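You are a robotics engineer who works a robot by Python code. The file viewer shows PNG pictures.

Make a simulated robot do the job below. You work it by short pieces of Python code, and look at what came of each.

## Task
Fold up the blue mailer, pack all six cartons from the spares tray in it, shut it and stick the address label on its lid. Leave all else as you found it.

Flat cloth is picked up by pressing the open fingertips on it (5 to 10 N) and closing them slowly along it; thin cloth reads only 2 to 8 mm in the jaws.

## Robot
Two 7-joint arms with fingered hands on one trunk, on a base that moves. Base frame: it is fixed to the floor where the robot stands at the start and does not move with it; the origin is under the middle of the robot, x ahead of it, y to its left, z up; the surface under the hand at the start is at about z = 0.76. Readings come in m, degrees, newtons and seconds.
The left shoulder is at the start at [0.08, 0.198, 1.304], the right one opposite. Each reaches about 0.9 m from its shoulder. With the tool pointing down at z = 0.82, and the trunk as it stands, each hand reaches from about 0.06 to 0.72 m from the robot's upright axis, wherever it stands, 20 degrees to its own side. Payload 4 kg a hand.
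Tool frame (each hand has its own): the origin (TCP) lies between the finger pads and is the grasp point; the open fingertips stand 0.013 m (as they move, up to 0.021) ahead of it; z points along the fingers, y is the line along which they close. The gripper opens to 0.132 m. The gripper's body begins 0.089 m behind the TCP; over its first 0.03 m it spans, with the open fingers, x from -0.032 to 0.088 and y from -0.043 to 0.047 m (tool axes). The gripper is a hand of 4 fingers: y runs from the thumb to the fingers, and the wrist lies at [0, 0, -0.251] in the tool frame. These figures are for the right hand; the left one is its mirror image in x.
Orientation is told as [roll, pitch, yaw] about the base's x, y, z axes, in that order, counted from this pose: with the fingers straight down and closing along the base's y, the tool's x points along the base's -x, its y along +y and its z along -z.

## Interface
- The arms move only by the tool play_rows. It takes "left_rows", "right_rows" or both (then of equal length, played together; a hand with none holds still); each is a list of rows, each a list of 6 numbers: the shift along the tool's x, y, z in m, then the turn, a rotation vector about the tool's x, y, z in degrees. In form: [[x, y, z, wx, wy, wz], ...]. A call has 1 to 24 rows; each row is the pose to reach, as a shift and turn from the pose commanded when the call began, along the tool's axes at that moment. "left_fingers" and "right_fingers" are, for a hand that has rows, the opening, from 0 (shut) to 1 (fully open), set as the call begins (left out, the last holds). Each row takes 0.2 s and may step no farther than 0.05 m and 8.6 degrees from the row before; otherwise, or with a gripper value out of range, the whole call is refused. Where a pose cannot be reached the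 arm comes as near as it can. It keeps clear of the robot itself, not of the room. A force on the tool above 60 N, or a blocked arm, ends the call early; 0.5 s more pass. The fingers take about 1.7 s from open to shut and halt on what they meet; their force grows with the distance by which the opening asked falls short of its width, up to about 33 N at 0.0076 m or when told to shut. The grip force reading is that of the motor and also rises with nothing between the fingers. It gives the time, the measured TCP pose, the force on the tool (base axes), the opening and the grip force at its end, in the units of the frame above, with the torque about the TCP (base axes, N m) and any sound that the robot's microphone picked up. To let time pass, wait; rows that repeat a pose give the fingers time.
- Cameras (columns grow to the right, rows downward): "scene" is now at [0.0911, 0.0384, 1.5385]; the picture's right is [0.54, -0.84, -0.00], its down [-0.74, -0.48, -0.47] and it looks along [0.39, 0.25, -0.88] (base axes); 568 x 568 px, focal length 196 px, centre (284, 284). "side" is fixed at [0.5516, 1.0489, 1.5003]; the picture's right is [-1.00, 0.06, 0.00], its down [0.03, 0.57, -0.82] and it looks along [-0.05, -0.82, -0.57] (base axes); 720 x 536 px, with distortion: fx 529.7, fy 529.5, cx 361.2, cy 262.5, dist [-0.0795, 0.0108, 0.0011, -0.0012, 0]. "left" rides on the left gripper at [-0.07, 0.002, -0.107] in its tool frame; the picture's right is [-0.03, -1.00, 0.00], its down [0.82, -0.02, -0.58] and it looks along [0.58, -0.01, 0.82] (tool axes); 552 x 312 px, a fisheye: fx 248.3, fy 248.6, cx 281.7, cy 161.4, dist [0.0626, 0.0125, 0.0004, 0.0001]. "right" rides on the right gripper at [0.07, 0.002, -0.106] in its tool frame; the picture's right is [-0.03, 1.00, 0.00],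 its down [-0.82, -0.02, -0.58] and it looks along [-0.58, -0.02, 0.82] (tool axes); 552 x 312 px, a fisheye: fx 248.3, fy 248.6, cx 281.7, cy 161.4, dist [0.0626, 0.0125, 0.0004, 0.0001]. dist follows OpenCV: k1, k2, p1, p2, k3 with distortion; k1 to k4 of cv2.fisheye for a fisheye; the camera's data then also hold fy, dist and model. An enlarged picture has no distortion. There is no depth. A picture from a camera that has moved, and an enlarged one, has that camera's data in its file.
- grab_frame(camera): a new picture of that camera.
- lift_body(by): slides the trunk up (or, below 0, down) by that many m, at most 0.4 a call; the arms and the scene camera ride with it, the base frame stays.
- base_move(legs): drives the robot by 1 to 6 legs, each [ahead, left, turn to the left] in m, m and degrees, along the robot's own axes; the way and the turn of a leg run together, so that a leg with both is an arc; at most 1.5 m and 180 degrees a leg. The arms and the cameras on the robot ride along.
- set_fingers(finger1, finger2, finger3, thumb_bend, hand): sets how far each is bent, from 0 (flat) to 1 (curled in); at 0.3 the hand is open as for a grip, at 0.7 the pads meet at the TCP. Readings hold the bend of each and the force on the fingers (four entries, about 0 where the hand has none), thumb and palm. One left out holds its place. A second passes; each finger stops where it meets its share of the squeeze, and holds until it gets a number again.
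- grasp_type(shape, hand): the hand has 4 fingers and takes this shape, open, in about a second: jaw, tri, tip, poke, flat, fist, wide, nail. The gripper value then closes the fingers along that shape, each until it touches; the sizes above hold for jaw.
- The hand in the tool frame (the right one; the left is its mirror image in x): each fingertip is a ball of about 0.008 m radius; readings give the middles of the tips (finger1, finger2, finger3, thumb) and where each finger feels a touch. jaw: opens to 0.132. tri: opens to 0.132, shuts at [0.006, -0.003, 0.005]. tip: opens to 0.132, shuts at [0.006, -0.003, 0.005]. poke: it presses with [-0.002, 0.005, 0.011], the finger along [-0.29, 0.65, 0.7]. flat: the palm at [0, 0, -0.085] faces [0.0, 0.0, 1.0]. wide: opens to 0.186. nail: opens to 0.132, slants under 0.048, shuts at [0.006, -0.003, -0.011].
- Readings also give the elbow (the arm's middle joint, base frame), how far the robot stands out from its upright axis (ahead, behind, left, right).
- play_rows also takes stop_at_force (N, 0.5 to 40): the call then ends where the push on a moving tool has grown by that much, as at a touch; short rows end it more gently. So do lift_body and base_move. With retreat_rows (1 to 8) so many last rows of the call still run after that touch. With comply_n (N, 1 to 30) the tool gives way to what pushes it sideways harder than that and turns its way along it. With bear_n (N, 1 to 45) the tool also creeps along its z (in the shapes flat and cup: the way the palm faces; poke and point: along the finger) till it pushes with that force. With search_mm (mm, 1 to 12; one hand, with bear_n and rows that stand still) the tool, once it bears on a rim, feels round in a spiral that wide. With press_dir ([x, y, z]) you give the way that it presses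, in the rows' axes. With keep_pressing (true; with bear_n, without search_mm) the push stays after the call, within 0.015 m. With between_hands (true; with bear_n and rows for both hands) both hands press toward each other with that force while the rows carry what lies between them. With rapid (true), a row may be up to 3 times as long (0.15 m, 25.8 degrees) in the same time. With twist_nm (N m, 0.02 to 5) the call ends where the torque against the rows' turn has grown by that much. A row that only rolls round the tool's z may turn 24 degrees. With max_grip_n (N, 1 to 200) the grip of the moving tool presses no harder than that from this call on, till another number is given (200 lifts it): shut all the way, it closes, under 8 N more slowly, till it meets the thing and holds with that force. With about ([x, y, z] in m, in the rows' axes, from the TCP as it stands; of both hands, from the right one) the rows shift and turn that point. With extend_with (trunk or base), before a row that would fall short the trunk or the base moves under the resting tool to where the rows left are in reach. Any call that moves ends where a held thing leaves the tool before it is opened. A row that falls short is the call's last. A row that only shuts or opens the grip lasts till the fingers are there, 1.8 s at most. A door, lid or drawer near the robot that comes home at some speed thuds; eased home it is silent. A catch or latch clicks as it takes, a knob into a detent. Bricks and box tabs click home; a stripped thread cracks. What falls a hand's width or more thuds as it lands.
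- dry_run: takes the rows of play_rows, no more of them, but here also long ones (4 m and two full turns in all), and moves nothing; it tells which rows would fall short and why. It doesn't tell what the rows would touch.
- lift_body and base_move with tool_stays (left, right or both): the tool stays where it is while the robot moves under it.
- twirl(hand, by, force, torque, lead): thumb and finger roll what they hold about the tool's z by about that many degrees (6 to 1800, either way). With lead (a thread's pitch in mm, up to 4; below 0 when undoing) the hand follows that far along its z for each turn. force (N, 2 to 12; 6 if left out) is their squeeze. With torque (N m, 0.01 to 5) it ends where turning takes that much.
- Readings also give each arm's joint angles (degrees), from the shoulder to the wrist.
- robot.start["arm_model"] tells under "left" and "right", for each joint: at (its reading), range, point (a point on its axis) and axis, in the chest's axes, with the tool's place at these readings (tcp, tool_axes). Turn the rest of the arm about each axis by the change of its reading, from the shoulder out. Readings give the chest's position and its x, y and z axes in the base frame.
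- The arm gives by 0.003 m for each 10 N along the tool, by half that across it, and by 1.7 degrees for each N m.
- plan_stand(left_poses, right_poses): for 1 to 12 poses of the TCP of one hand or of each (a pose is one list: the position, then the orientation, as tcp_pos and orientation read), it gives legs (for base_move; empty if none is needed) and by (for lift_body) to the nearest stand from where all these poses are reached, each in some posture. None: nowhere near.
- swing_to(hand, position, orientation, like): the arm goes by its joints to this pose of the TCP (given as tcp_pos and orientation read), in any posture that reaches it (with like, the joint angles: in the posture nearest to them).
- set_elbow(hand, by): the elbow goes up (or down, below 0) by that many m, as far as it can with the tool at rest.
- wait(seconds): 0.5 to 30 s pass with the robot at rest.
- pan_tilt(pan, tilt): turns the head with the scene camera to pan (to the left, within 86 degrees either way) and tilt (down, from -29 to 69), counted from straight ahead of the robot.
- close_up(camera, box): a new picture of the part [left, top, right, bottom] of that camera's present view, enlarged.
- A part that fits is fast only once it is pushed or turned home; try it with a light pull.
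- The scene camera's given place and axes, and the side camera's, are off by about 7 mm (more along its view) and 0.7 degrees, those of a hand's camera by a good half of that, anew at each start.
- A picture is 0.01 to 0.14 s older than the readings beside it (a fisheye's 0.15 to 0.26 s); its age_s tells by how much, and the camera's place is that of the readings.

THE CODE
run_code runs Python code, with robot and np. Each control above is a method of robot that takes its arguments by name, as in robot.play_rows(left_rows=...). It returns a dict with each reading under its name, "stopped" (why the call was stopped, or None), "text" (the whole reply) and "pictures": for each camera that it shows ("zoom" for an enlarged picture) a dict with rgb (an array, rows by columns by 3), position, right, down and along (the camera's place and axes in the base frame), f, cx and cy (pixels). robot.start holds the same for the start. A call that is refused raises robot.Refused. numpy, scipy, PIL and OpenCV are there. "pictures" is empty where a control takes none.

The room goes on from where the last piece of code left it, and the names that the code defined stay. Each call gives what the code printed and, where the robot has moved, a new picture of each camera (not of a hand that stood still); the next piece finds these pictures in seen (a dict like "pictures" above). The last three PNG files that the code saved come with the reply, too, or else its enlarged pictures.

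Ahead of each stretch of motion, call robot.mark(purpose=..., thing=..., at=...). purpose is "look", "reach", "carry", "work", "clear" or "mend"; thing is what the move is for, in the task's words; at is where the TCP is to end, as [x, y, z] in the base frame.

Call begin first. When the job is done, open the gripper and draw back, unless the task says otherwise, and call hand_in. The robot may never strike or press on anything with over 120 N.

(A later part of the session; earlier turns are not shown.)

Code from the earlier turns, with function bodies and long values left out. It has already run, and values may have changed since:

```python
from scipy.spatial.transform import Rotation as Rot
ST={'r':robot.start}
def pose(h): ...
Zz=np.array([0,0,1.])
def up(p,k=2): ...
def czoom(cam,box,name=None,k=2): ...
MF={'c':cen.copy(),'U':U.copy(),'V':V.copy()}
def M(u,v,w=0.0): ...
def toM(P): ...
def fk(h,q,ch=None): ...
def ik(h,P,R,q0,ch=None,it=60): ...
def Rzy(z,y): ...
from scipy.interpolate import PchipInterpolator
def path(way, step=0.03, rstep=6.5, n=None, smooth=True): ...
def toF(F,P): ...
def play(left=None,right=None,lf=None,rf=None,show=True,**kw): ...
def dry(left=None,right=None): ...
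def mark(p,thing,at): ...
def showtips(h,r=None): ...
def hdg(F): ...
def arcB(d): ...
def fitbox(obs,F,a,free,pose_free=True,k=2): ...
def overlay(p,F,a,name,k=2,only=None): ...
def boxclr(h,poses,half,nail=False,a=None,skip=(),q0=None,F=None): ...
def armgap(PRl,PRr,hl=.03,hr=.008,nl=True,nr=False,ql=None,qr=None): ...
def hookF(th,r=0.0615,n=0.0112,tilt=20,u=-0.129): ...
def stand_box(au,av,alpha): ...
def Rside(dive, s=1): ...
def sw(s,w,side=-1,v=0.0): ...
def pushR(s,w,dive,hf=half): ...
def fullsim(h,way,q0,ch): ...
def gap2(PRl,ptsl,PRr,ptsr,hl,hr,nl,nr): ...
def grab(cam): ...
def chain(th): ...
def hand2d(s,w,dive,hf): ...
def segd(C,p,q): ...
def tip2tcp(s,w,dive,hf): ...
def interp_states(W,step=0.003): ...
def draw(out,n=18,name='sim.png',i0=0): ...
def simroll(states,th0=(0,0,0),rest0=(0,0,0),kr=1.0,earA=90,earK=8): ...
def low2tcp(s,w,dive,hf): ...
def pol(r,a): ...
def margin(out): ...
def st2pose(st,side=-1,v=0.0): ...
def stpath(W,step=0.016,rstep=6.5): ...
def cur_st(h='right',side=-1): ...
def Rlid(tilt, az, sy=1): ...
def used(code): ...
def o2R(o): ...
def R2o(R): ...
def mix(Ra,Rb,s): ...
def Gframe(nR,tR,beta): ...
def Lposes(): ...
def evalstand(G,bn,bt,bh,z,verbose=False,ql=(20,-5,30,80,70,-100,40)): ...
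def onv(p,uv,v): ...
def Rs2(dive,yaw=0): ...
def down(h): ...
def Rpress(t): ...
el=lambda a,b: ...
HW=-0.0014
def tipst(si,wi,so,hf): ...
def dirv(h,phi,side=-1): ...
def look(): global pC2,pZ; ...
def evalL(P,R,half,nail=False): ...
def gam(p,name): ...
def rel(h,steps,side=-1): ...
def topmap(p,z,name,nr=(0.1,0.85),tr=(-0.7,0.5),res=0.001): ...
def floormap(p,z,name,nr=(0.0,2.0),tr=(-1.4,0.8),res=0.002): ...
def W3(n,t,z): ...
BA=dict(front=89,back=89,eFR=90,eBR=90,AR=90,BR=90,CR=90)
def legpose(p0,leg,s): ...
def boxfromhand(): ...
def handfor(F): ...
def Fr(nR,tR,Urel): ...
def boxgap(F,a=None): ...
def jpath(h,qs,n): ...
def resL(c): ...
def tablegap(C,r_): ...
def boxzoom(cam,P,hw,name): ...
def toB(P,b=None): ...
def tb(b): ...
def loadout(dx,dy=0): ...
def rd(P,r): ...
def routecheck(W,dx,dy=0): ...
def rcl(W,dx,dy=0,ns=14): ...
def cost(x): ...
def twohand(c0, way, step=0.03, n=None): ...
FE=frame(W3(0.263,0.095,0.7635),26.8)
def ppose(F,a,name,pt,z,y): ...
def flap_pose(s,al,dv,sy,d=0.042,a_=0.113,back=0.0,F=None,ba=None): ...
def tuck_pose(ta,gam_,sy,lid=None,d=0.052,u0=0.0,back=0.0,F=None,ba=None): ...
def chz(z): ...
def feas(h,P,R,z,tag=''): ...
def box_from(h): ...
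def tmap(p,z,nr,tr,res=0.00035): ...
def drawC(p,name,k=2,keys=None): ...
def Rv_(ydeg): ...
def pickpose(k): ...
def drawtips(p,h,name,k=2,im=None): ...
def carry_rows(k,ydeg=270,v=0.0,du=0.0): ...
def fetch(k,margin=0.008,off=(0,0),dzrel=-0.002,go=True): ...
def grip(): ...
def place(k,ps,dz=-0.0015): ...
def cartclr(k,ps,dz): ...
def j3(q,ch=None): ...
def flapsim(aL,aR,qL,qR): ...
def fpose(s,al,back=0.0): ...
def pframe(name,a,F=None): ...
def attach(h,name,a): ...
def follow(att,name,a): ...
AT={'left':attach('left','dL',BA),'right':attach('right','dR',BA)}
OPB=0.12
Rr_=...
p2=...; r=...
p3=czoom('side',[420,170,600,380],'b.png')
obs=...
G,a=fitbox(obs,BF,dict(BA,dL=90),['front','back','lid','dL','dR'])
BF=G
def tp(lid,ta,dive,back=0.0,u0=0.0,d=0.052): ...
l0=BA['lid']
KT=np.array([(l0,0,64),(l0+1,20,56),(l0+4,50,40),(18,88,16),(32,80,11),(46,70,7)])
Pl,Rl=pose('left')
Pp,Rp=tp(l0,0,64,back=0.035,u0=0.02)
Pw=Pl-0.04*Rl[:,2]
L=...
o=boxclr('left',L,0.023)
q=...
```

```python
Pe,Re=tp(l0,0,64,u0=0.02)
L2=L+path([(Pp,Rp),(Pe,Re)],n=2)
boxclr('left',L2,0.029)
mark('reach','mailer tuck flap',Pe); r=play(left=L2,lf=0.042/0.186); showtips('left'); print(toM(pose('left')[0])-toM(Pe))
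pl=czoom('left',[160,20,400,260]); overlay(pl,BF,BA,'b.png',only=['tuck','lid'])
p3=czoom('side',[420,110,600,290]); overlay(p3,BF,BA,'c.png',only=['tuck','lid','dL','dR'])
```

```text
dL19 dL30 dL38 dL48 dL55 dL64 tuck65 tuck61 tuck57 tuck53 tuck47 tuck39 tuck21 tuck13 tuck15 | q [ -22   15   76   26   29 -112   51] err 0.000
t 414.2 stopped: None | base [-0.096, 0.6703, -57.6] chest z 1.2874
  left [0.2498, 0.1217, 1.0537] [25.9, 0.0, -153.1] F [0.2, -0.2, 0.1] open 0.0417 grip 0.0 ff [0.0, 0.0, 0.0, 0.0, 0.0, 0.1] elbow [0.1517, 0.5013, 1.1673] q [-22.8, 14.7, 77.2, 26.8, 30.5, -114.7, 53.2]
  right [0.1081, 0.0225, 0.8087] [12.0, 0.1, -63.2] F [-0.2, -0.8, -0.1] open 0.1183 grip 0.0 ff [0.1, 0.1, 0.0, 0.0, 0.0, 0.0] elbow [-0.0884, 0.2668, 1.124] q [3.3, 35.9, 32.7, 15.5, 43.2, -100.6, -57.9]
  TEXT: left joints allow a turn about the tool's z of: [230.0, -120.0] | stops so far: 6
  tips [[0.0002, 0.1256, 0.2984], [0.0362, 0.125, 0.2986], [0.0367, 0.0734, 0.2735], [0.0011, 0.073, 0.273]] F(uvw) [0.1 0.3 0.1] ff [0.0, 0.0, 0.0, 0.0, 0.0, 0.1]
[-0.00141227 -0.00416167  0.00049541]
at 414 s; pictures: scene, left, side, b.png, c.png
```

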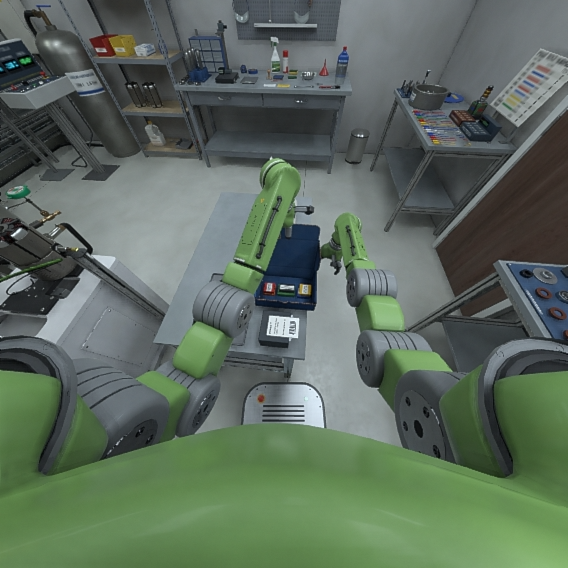

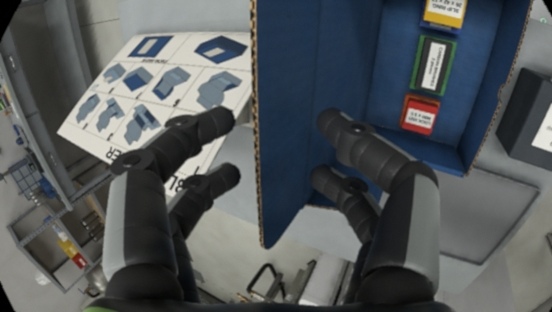

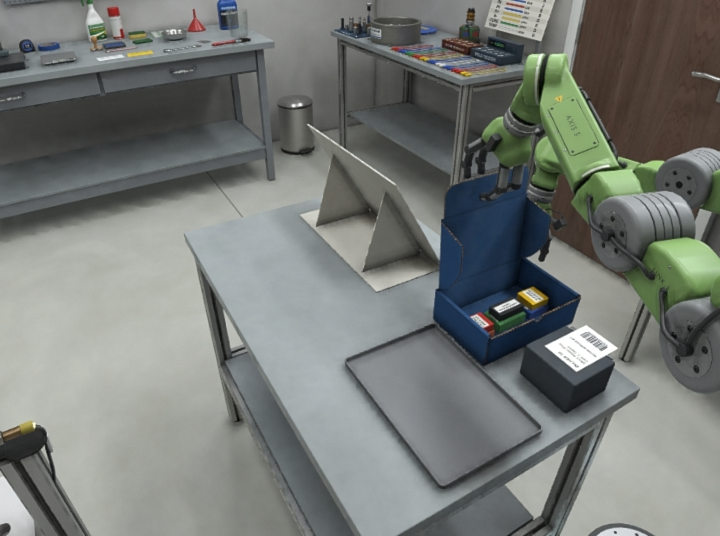

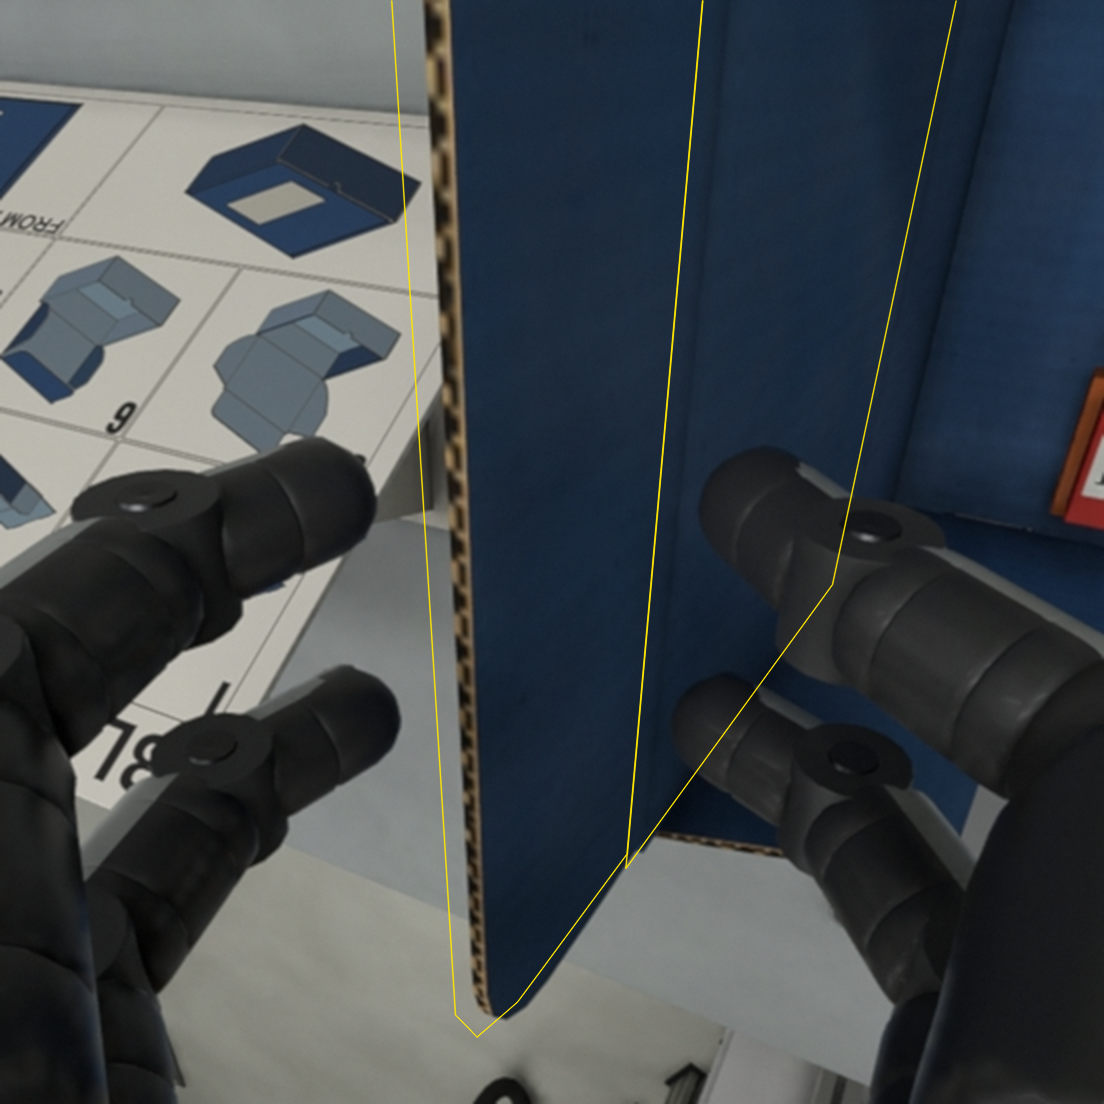

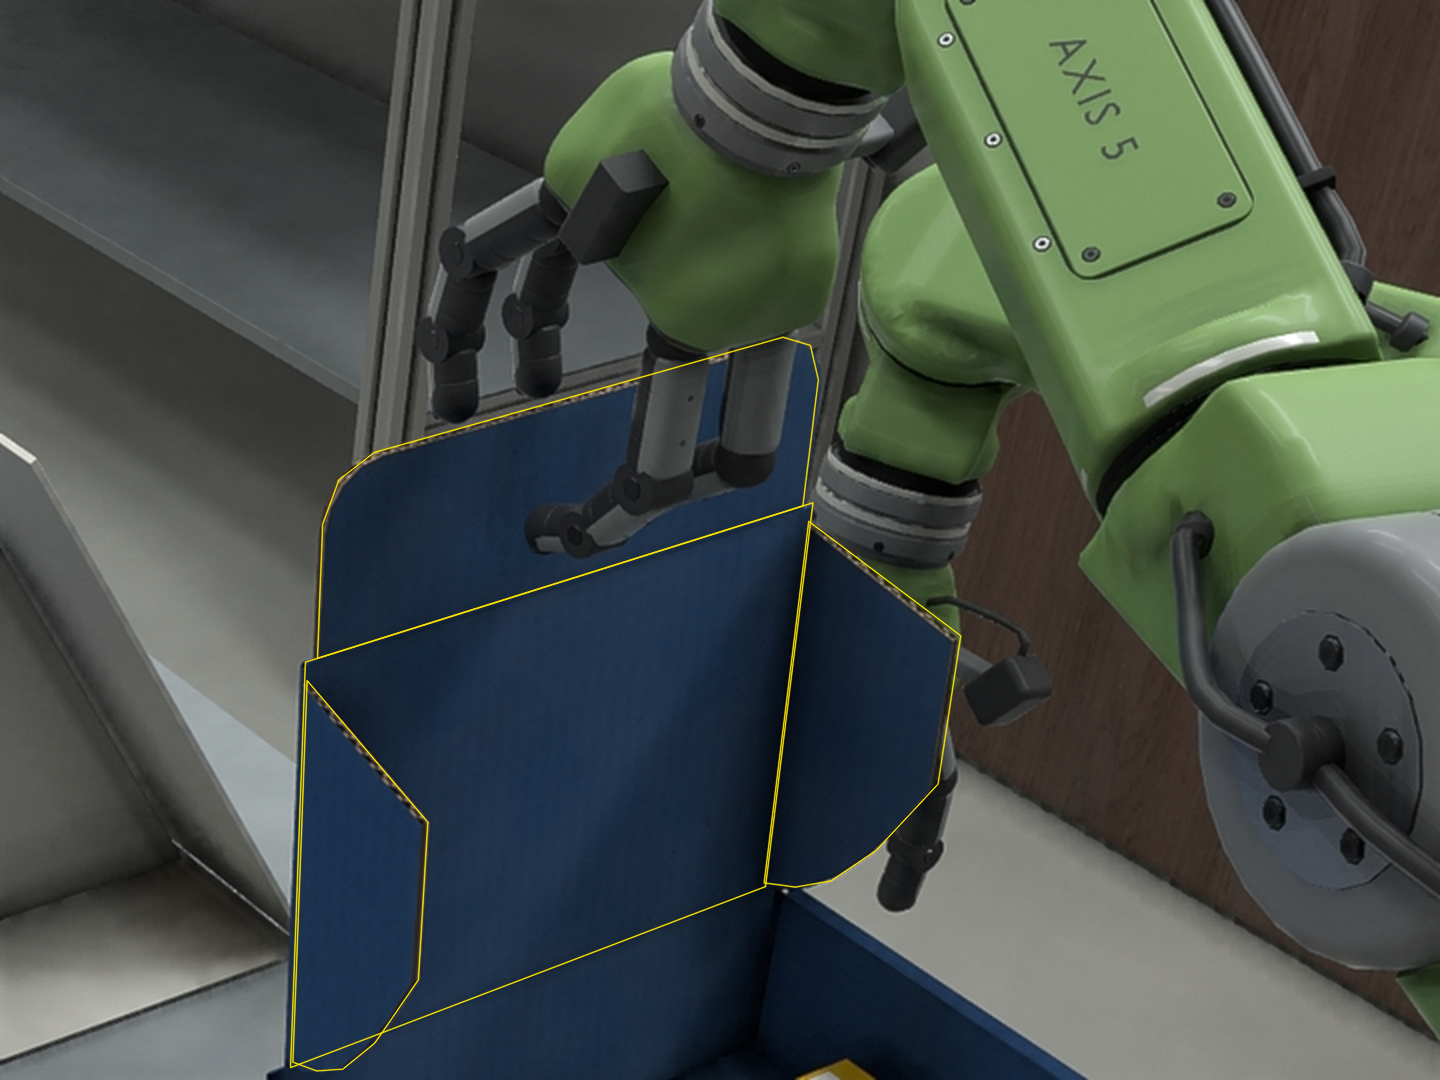

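```python
BA.update(back=85.5,lid=0.8); l0=0.8
print(toM(pose('left')[0])-toM(tp(l0,0,64,u0=0.02)[0]))
r=play(left=[pose('left')],lf=0,max_grip_n=9,show=False); showtips('left'); print(r['stopped'],r['time_s'])
KT=np.array([(l0,0,64),(l0+0.5,20,56),(l0+3,50,39),(16,86,16)])
def kpath(K,fn,n):
    K=np.array(K,float); ps=[fn(*k) for k in K]; d=[max(np.linalg.norm(b[0]-a[0])/0.02,np.degrees(Rot.from_matrix(a[1].T@b[1]).magnitude())/6,0.2) for a,b in zip(ps[:-1],ps[1:])]
    s=np.r_[0,np.cumsum(d)]; ks=PchipInterpolator(s,K)(np.linspace(0,s[-1],n+1)[1:]); return [fn(*k) for k in ks],ks
L,ks=kpath(KT,lambda a,b,c:tp(a,b,c,u0=0.019),10); dry(L)
if min(np.array(r['left_finger forces'])[[0,1,2,4]])>3:
    mark('work','mailer tuck flap',L[-1][0]); r=play(left=L); showtips('left'); showtips('right')
    p3=czoom('side',[420,150,620,380]); overlay(p3,BF,dict(BA,lid=16,tuck=86),'c.png',only=['tuck','lid','dL','dR','front','AL'])
    pl=grab('left'); overlay(pl,BF,dict(BA,lid=16,tuck=86),'b.png',only=['tuck','lid','dL','dR'])
```

```text
[-0.00141227 -0.00161415  0.00028066]
  tips [[0.0006, 0.1089, 0.2884], [0.0374, 0.1076, 0.2892], [0.0371, 0.0942, 0.282], [0.0008, 0.0943, 0.2808]] F(uvw) [-0.4 -0.7  0. ] ff [7.8, 7.6, 7.2, 0.0, 8.9, 0.0]
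  touch [[-0.0179, 0.0034, 0.0022], [0.0181, 0.0038, 0.0024], [0.0176, -0.0029, 0.0085], [-0.0188, -0.0026, 0.0068]]
None 417.1
every row is in reach
left fingertips at the last pose, as now bent (base frame): [[0.195, 0.193, 0.997], [0.227, 0.21, 0.997], [0.225, 0.213, 0.981], [0.193, 0.197, 0.981]]
t 419.6 stopped: None | base [-0.096, 0.6703, -57.6] chest z 1.2871
  left [0.2062, 0.2086, 0.994] [74.7, -0.1, -153.3] F [-1.5, 0.5, 6.1] open 0.0002 grip 9.1 ff [9.0, 9.0, 6.0, 0.1, 6.1, 0.0] elbow [0.1182, 0.7285, 1.0165] q [-36.4, -41.8, 62.0, 84.9, -33.2, -49.7, 59.6]
  right [0.1073, 0.0235, 0.8083] [12.0, 0.1, -63.2] F [-0.7, -0.1, -0.3] open 0.1183 grip 0.0 ff [0.0, 0.1, 0.1, 0.0, 0.1, 0.0] elbow [-0.086, 0.2605, 1.1238] q [3.3, 36.5, 31.9, 15.3, 43.0, -100.4, -58.0]
  TEXT: left joints allow a turn about the tool's z of: [240.0, -110.0] | stops so far: 6
  tips [[0.0008, 0.0078, 0.2386], [0.0376, 0.0065, 0.238], [0.0377, 0.0028, 0.2245], [0.0006, 0.0028, 0.2245]] F(uvw) [-1.1 -1.1  6.1] ff [9.0, 9.0, 6.0, 0.1, 6.1, 0.0]
  touch [[-0.018, 0.0033, 0.0053], [0.0178, 0.0037, 0.0064], [0.0177, -0.0002, 0.0027], [-0.0176, -0.0001, 0.0027]]
  tips [[-0.0856, 0.1024, 0.0541], [-0.0867, 0.1386, 0.0544], [-0.2184, 0.138, 0.0259], [-0.217, 0.1018, 0.0263]] F(uvw) [-0.7 -0.2 -0.3] ff [0.0, 0.1, 0.1, 0.0, 0.1, 0.0]
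at 420 s; pictures: scene, left, side, c.png, b.png
```

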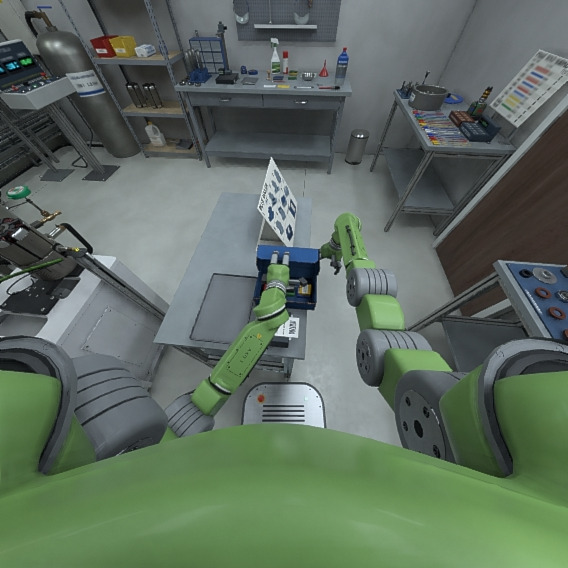

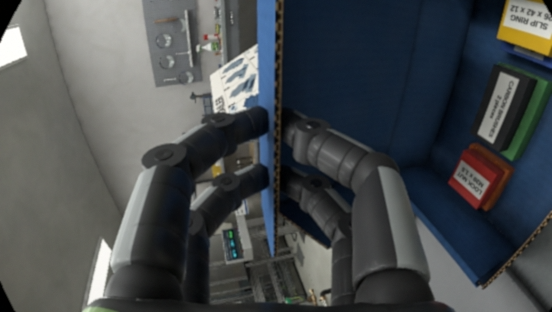

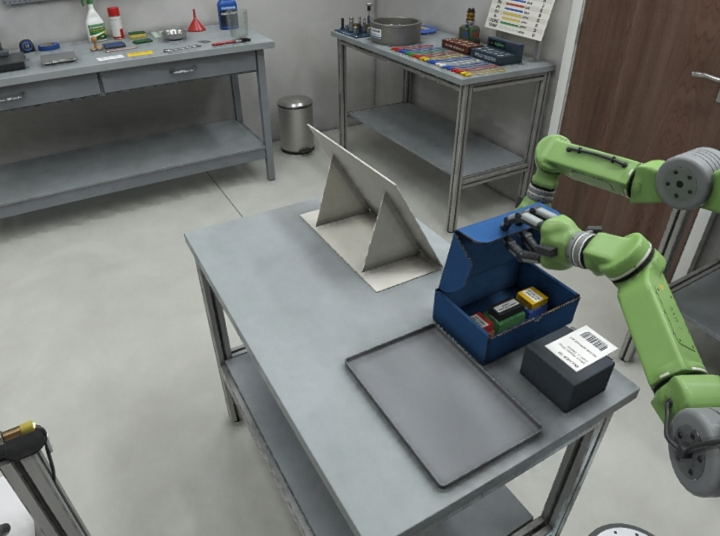

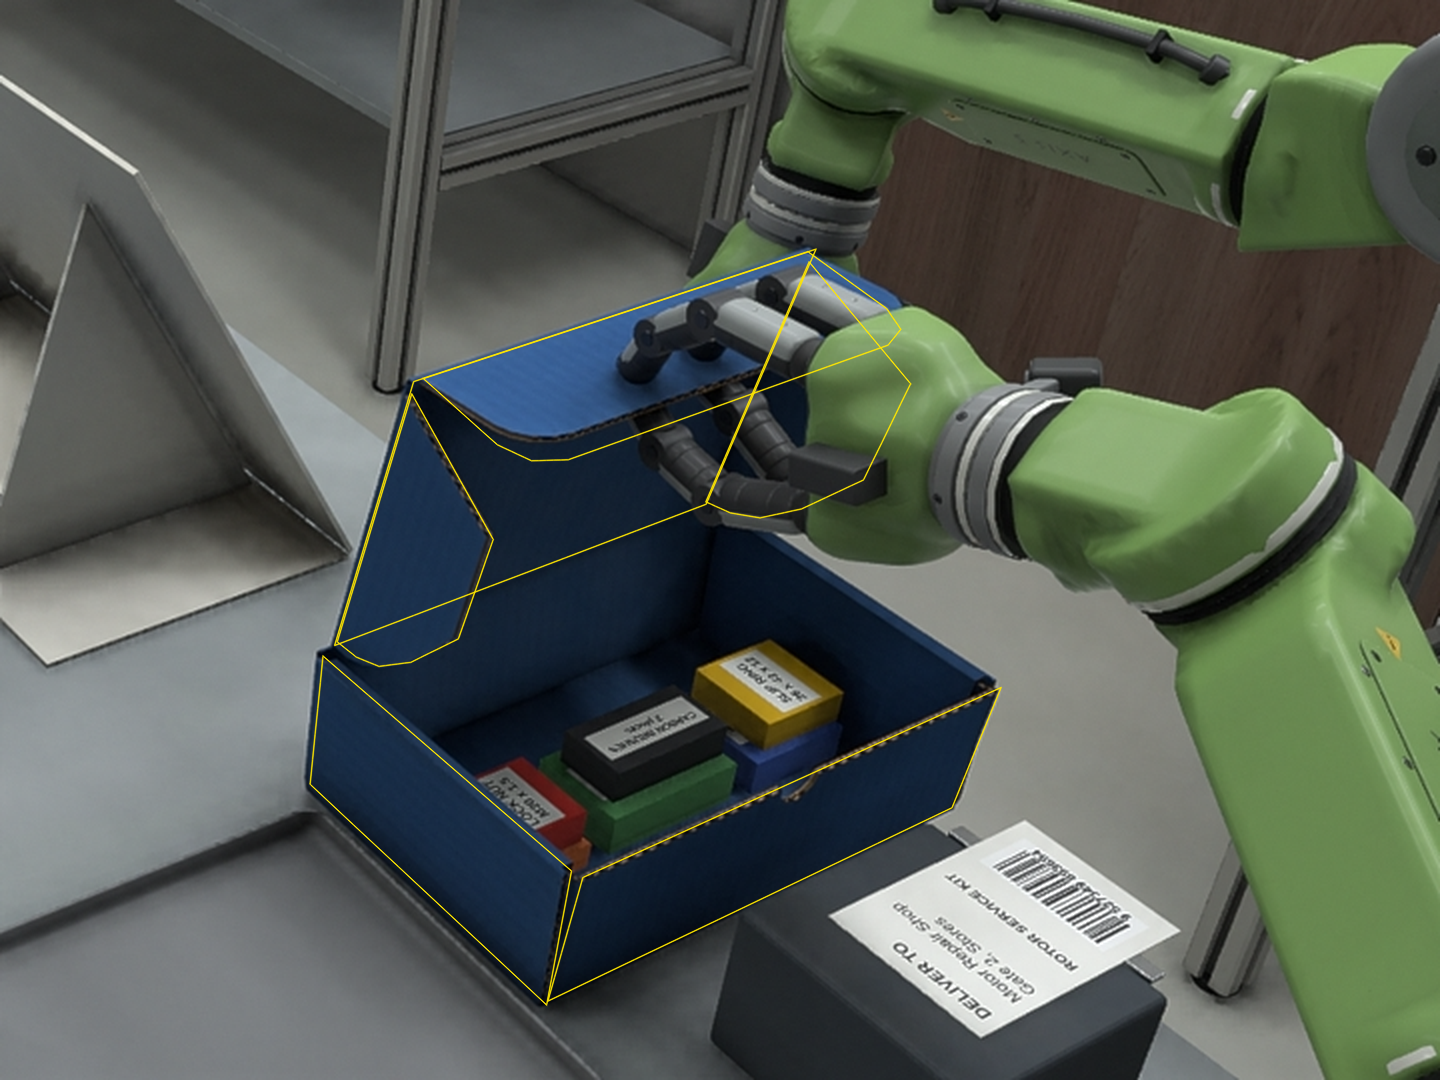

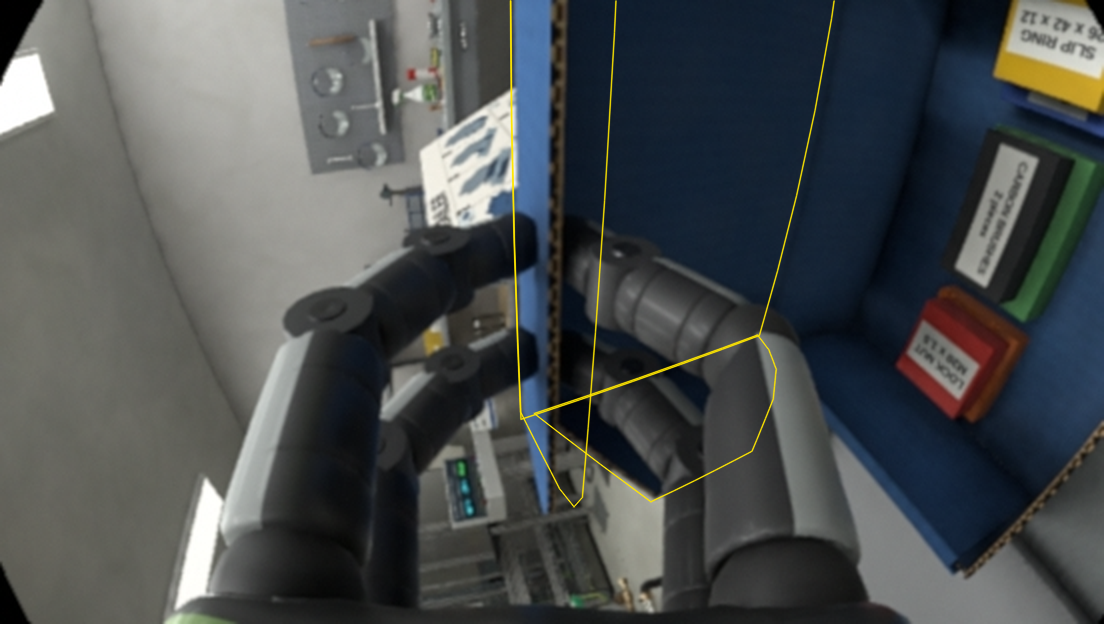

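```python
def playc(h,ref,poses,**kw):
    # rows relative to a known commanded pose
    P0,R0_=pose(h); sh=[(P0+R0_@(ref[1].T@(P-ref[0])),R0_@ref[1].T@R) for P,R in poses]
    return play(**{h:sh},**kw)
ref=L[-1]
L,ks=kpath([(16,86,16),(24,92,9),(36,80,7)],lambda a,b,c:tp(a,b,c,u0=0.019),5)
r=playc('left',ref,L); ref=L[-1]; showtips('left'); showtips('right'); print(toM(pose('left')[0])-toM(ref[0]))
p3=czoom('side',[420,170,620,380]); overlay(p3,BF,dict(BA,lid=36,tuck=76),'c.png',only=['tuck','lid','dL','dR','front','AL'])
pr=czoom('right',[290,0,490,200]); gam(pr,'b.png')
```

```text
t 421.0 stopped: None | base [-0.0959, 0.6702, -57.6] chest z 1.2881
  left [0.1855, 0.2487, 0.9629] [83.7, -0.2, -153.3] F [1.3, -3.7, 5.5] open 0.0002 grip 9.2 ff [8.5, 8.8, 6.3, 0.0, 6.4, 0.1] elbow [0.1305, 0.7762, 0.9972] q [-43.0, -42.2, 45.3, 92.3, -61.5, -45.3, 85.5]
  right [0.1077, 0.0228, 0.8084] [12.0, 0.1, -63.2] F [-0.5, 0.6, -0.4] open 0.1183 grip 0.0 ff [0.0, 0.1, 0.0, 0.1, 0.0, 0.1] elbow [-0.0855, 0.2626, 1.1221] q [3.3, 36.4, 32.1, 15.3, 43.1, -100.4, -58.0]
  TEXT: left joints allow a turn about the tool's z of: [280.0, -90.0] | stops so far: 6
  tips [[0.0013, -0.0408, 0.2072], [0.0356, -0.0406, 0.2072], [0.0367, -0.0411, 0.1929], [0.0006, -0.041, 0.1929]] F(uvw) [-0.5  3.9  5.5] ff [8.5, 8.8, 6.3, 0.0, 6.4, 0.1]
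  touch [[-0.0171, 0.0026, 0.0055], [0.0181, 0.0037, 0.0063], [0.0176, -0.0006, 0.0032], [-0.018, -0.0004, 0.0029]]
  tips [[-0.0855, 0.1033, 0.0542], [-0.0867, 0.1395, 0.0545], [-0.2183, 0.1388, 0.026], [-0.217, 0.1026, 0.0264]] F(uvw) [-0.2 -0.8 -0.4] ff [0.0, 0.1, 0.0, 0.1, 0.0, 0.1]
[-0.00017749  0.00446937  0.00755903]
at 421 s; pictures: scene, left, side, c.png, b.png
```

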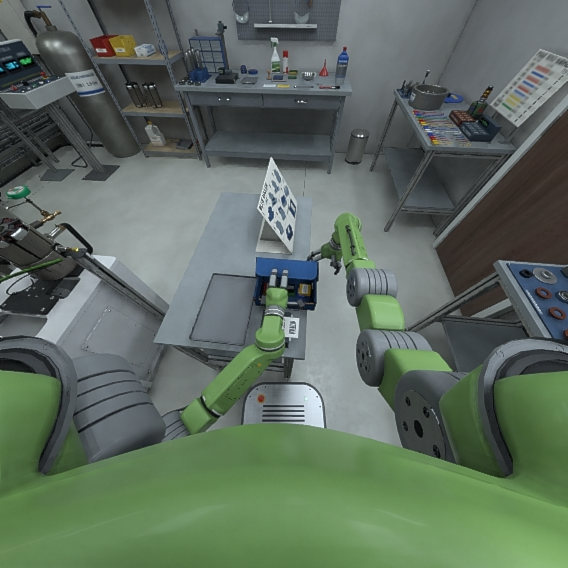

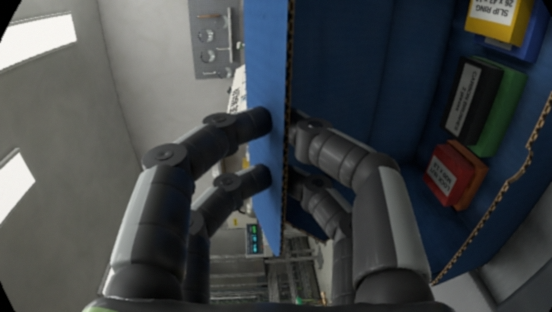

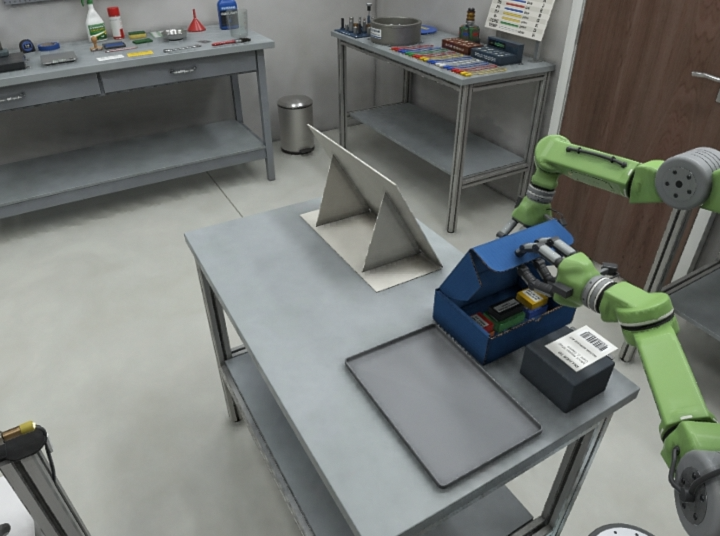

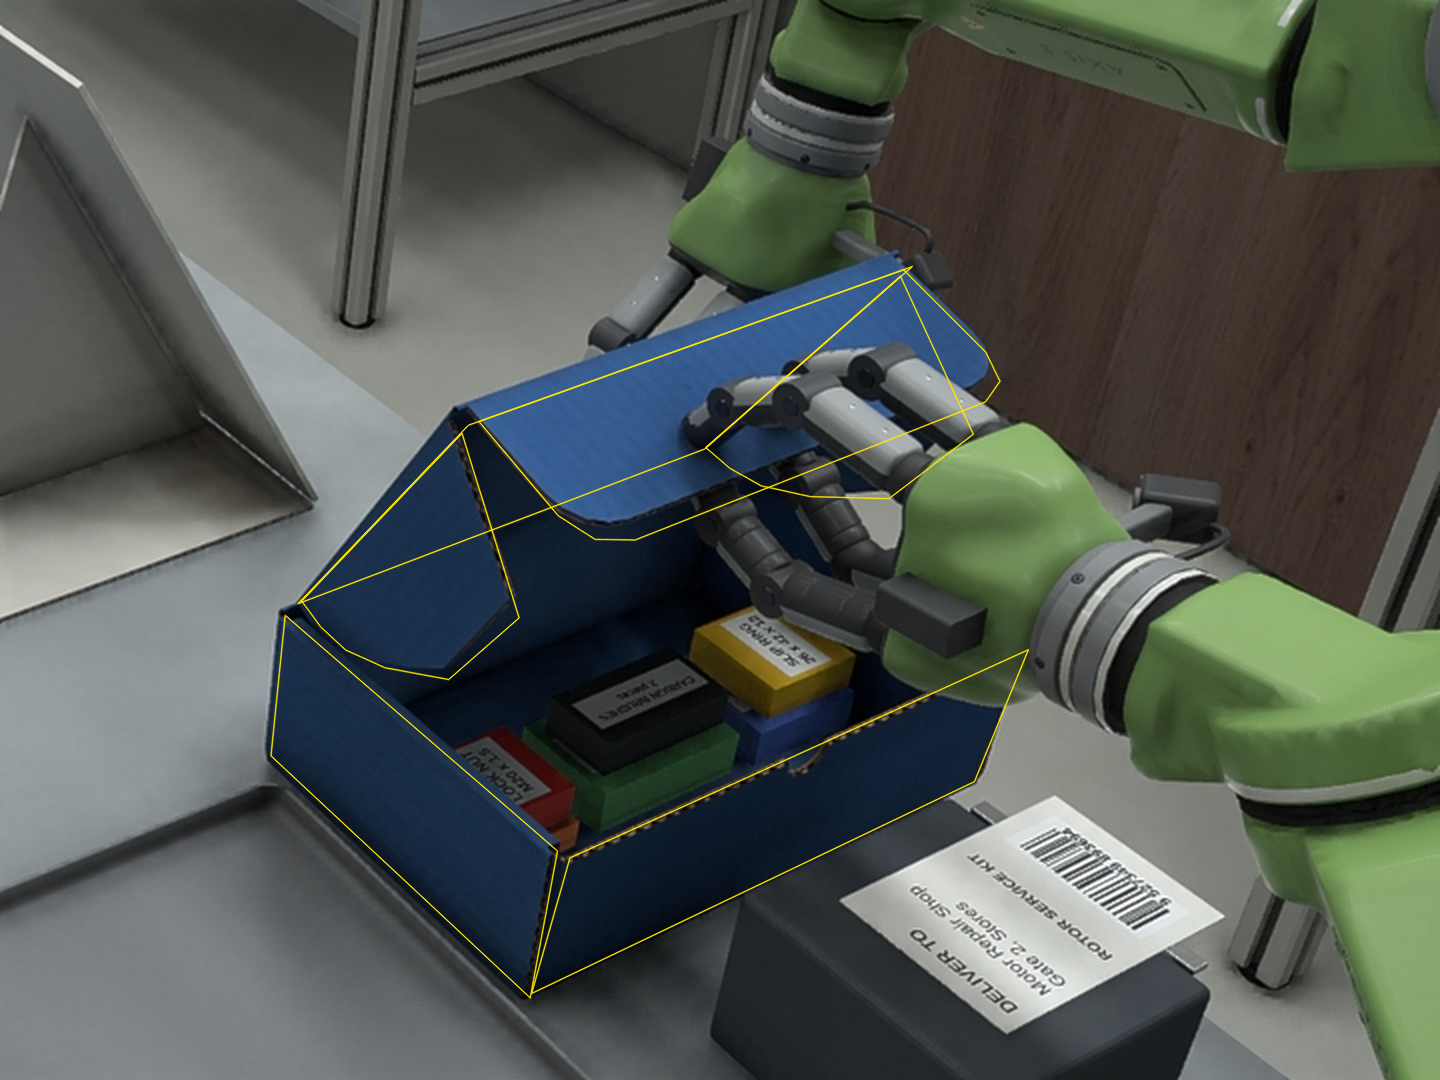

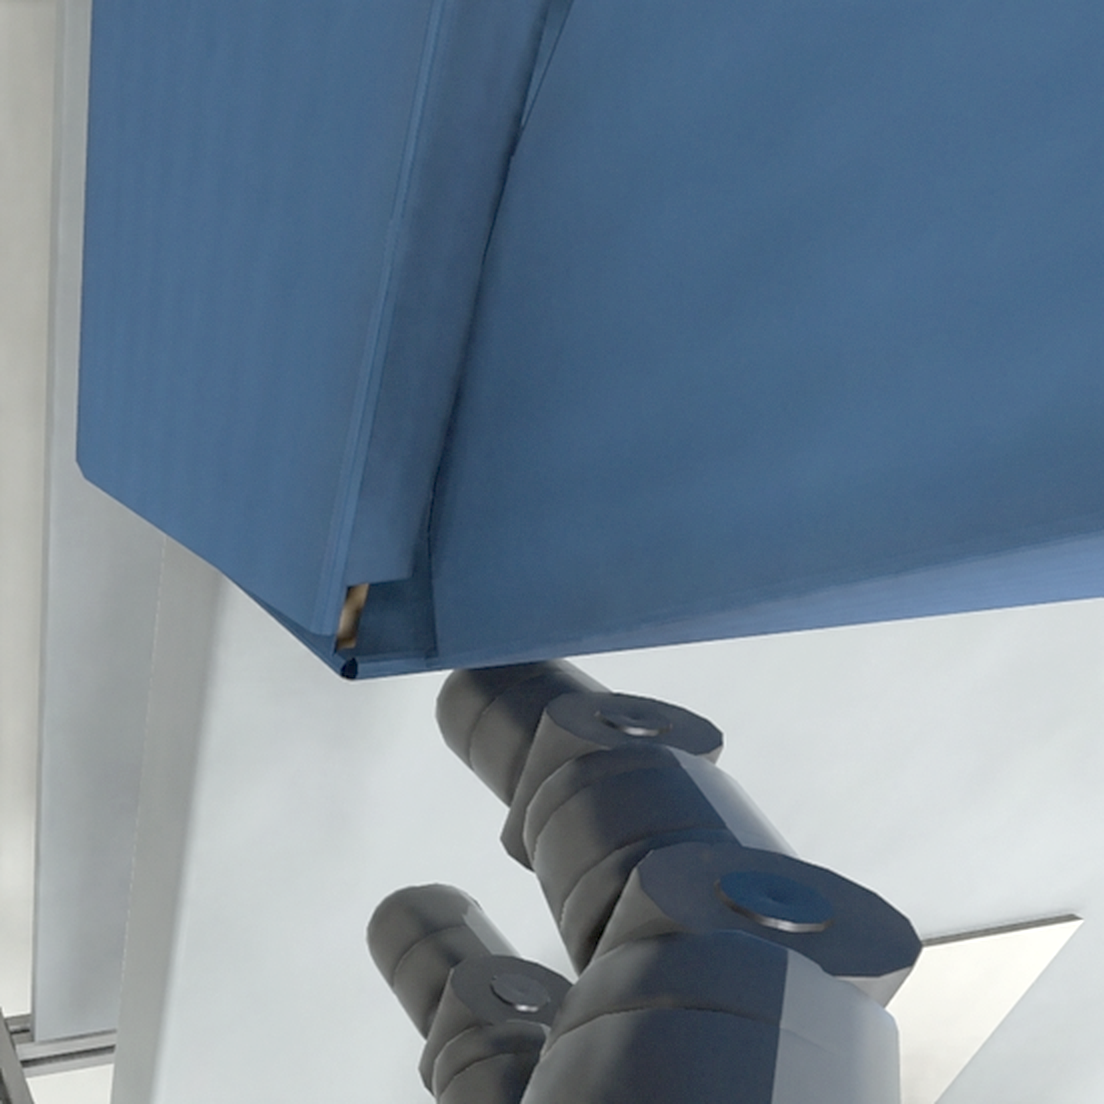

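```python
print(ST['r']['left_ft_torque'],ST['r']['left_mean force'] if 'left_mean force' in ST['r'] else None)
pr=czoom('right',[340,0,460,120]); gam(pr,'a.png')
p3=czoom('side',[430,260,500,330]); gam(p3,'b.png')
p2=czoom('scene',[295,255,340,300]); gam(p2,'c.png')
```

```text
[-0.07, -0.08, 0.03] None
at 421 s; pictures: a.png, b.png, c.png
```

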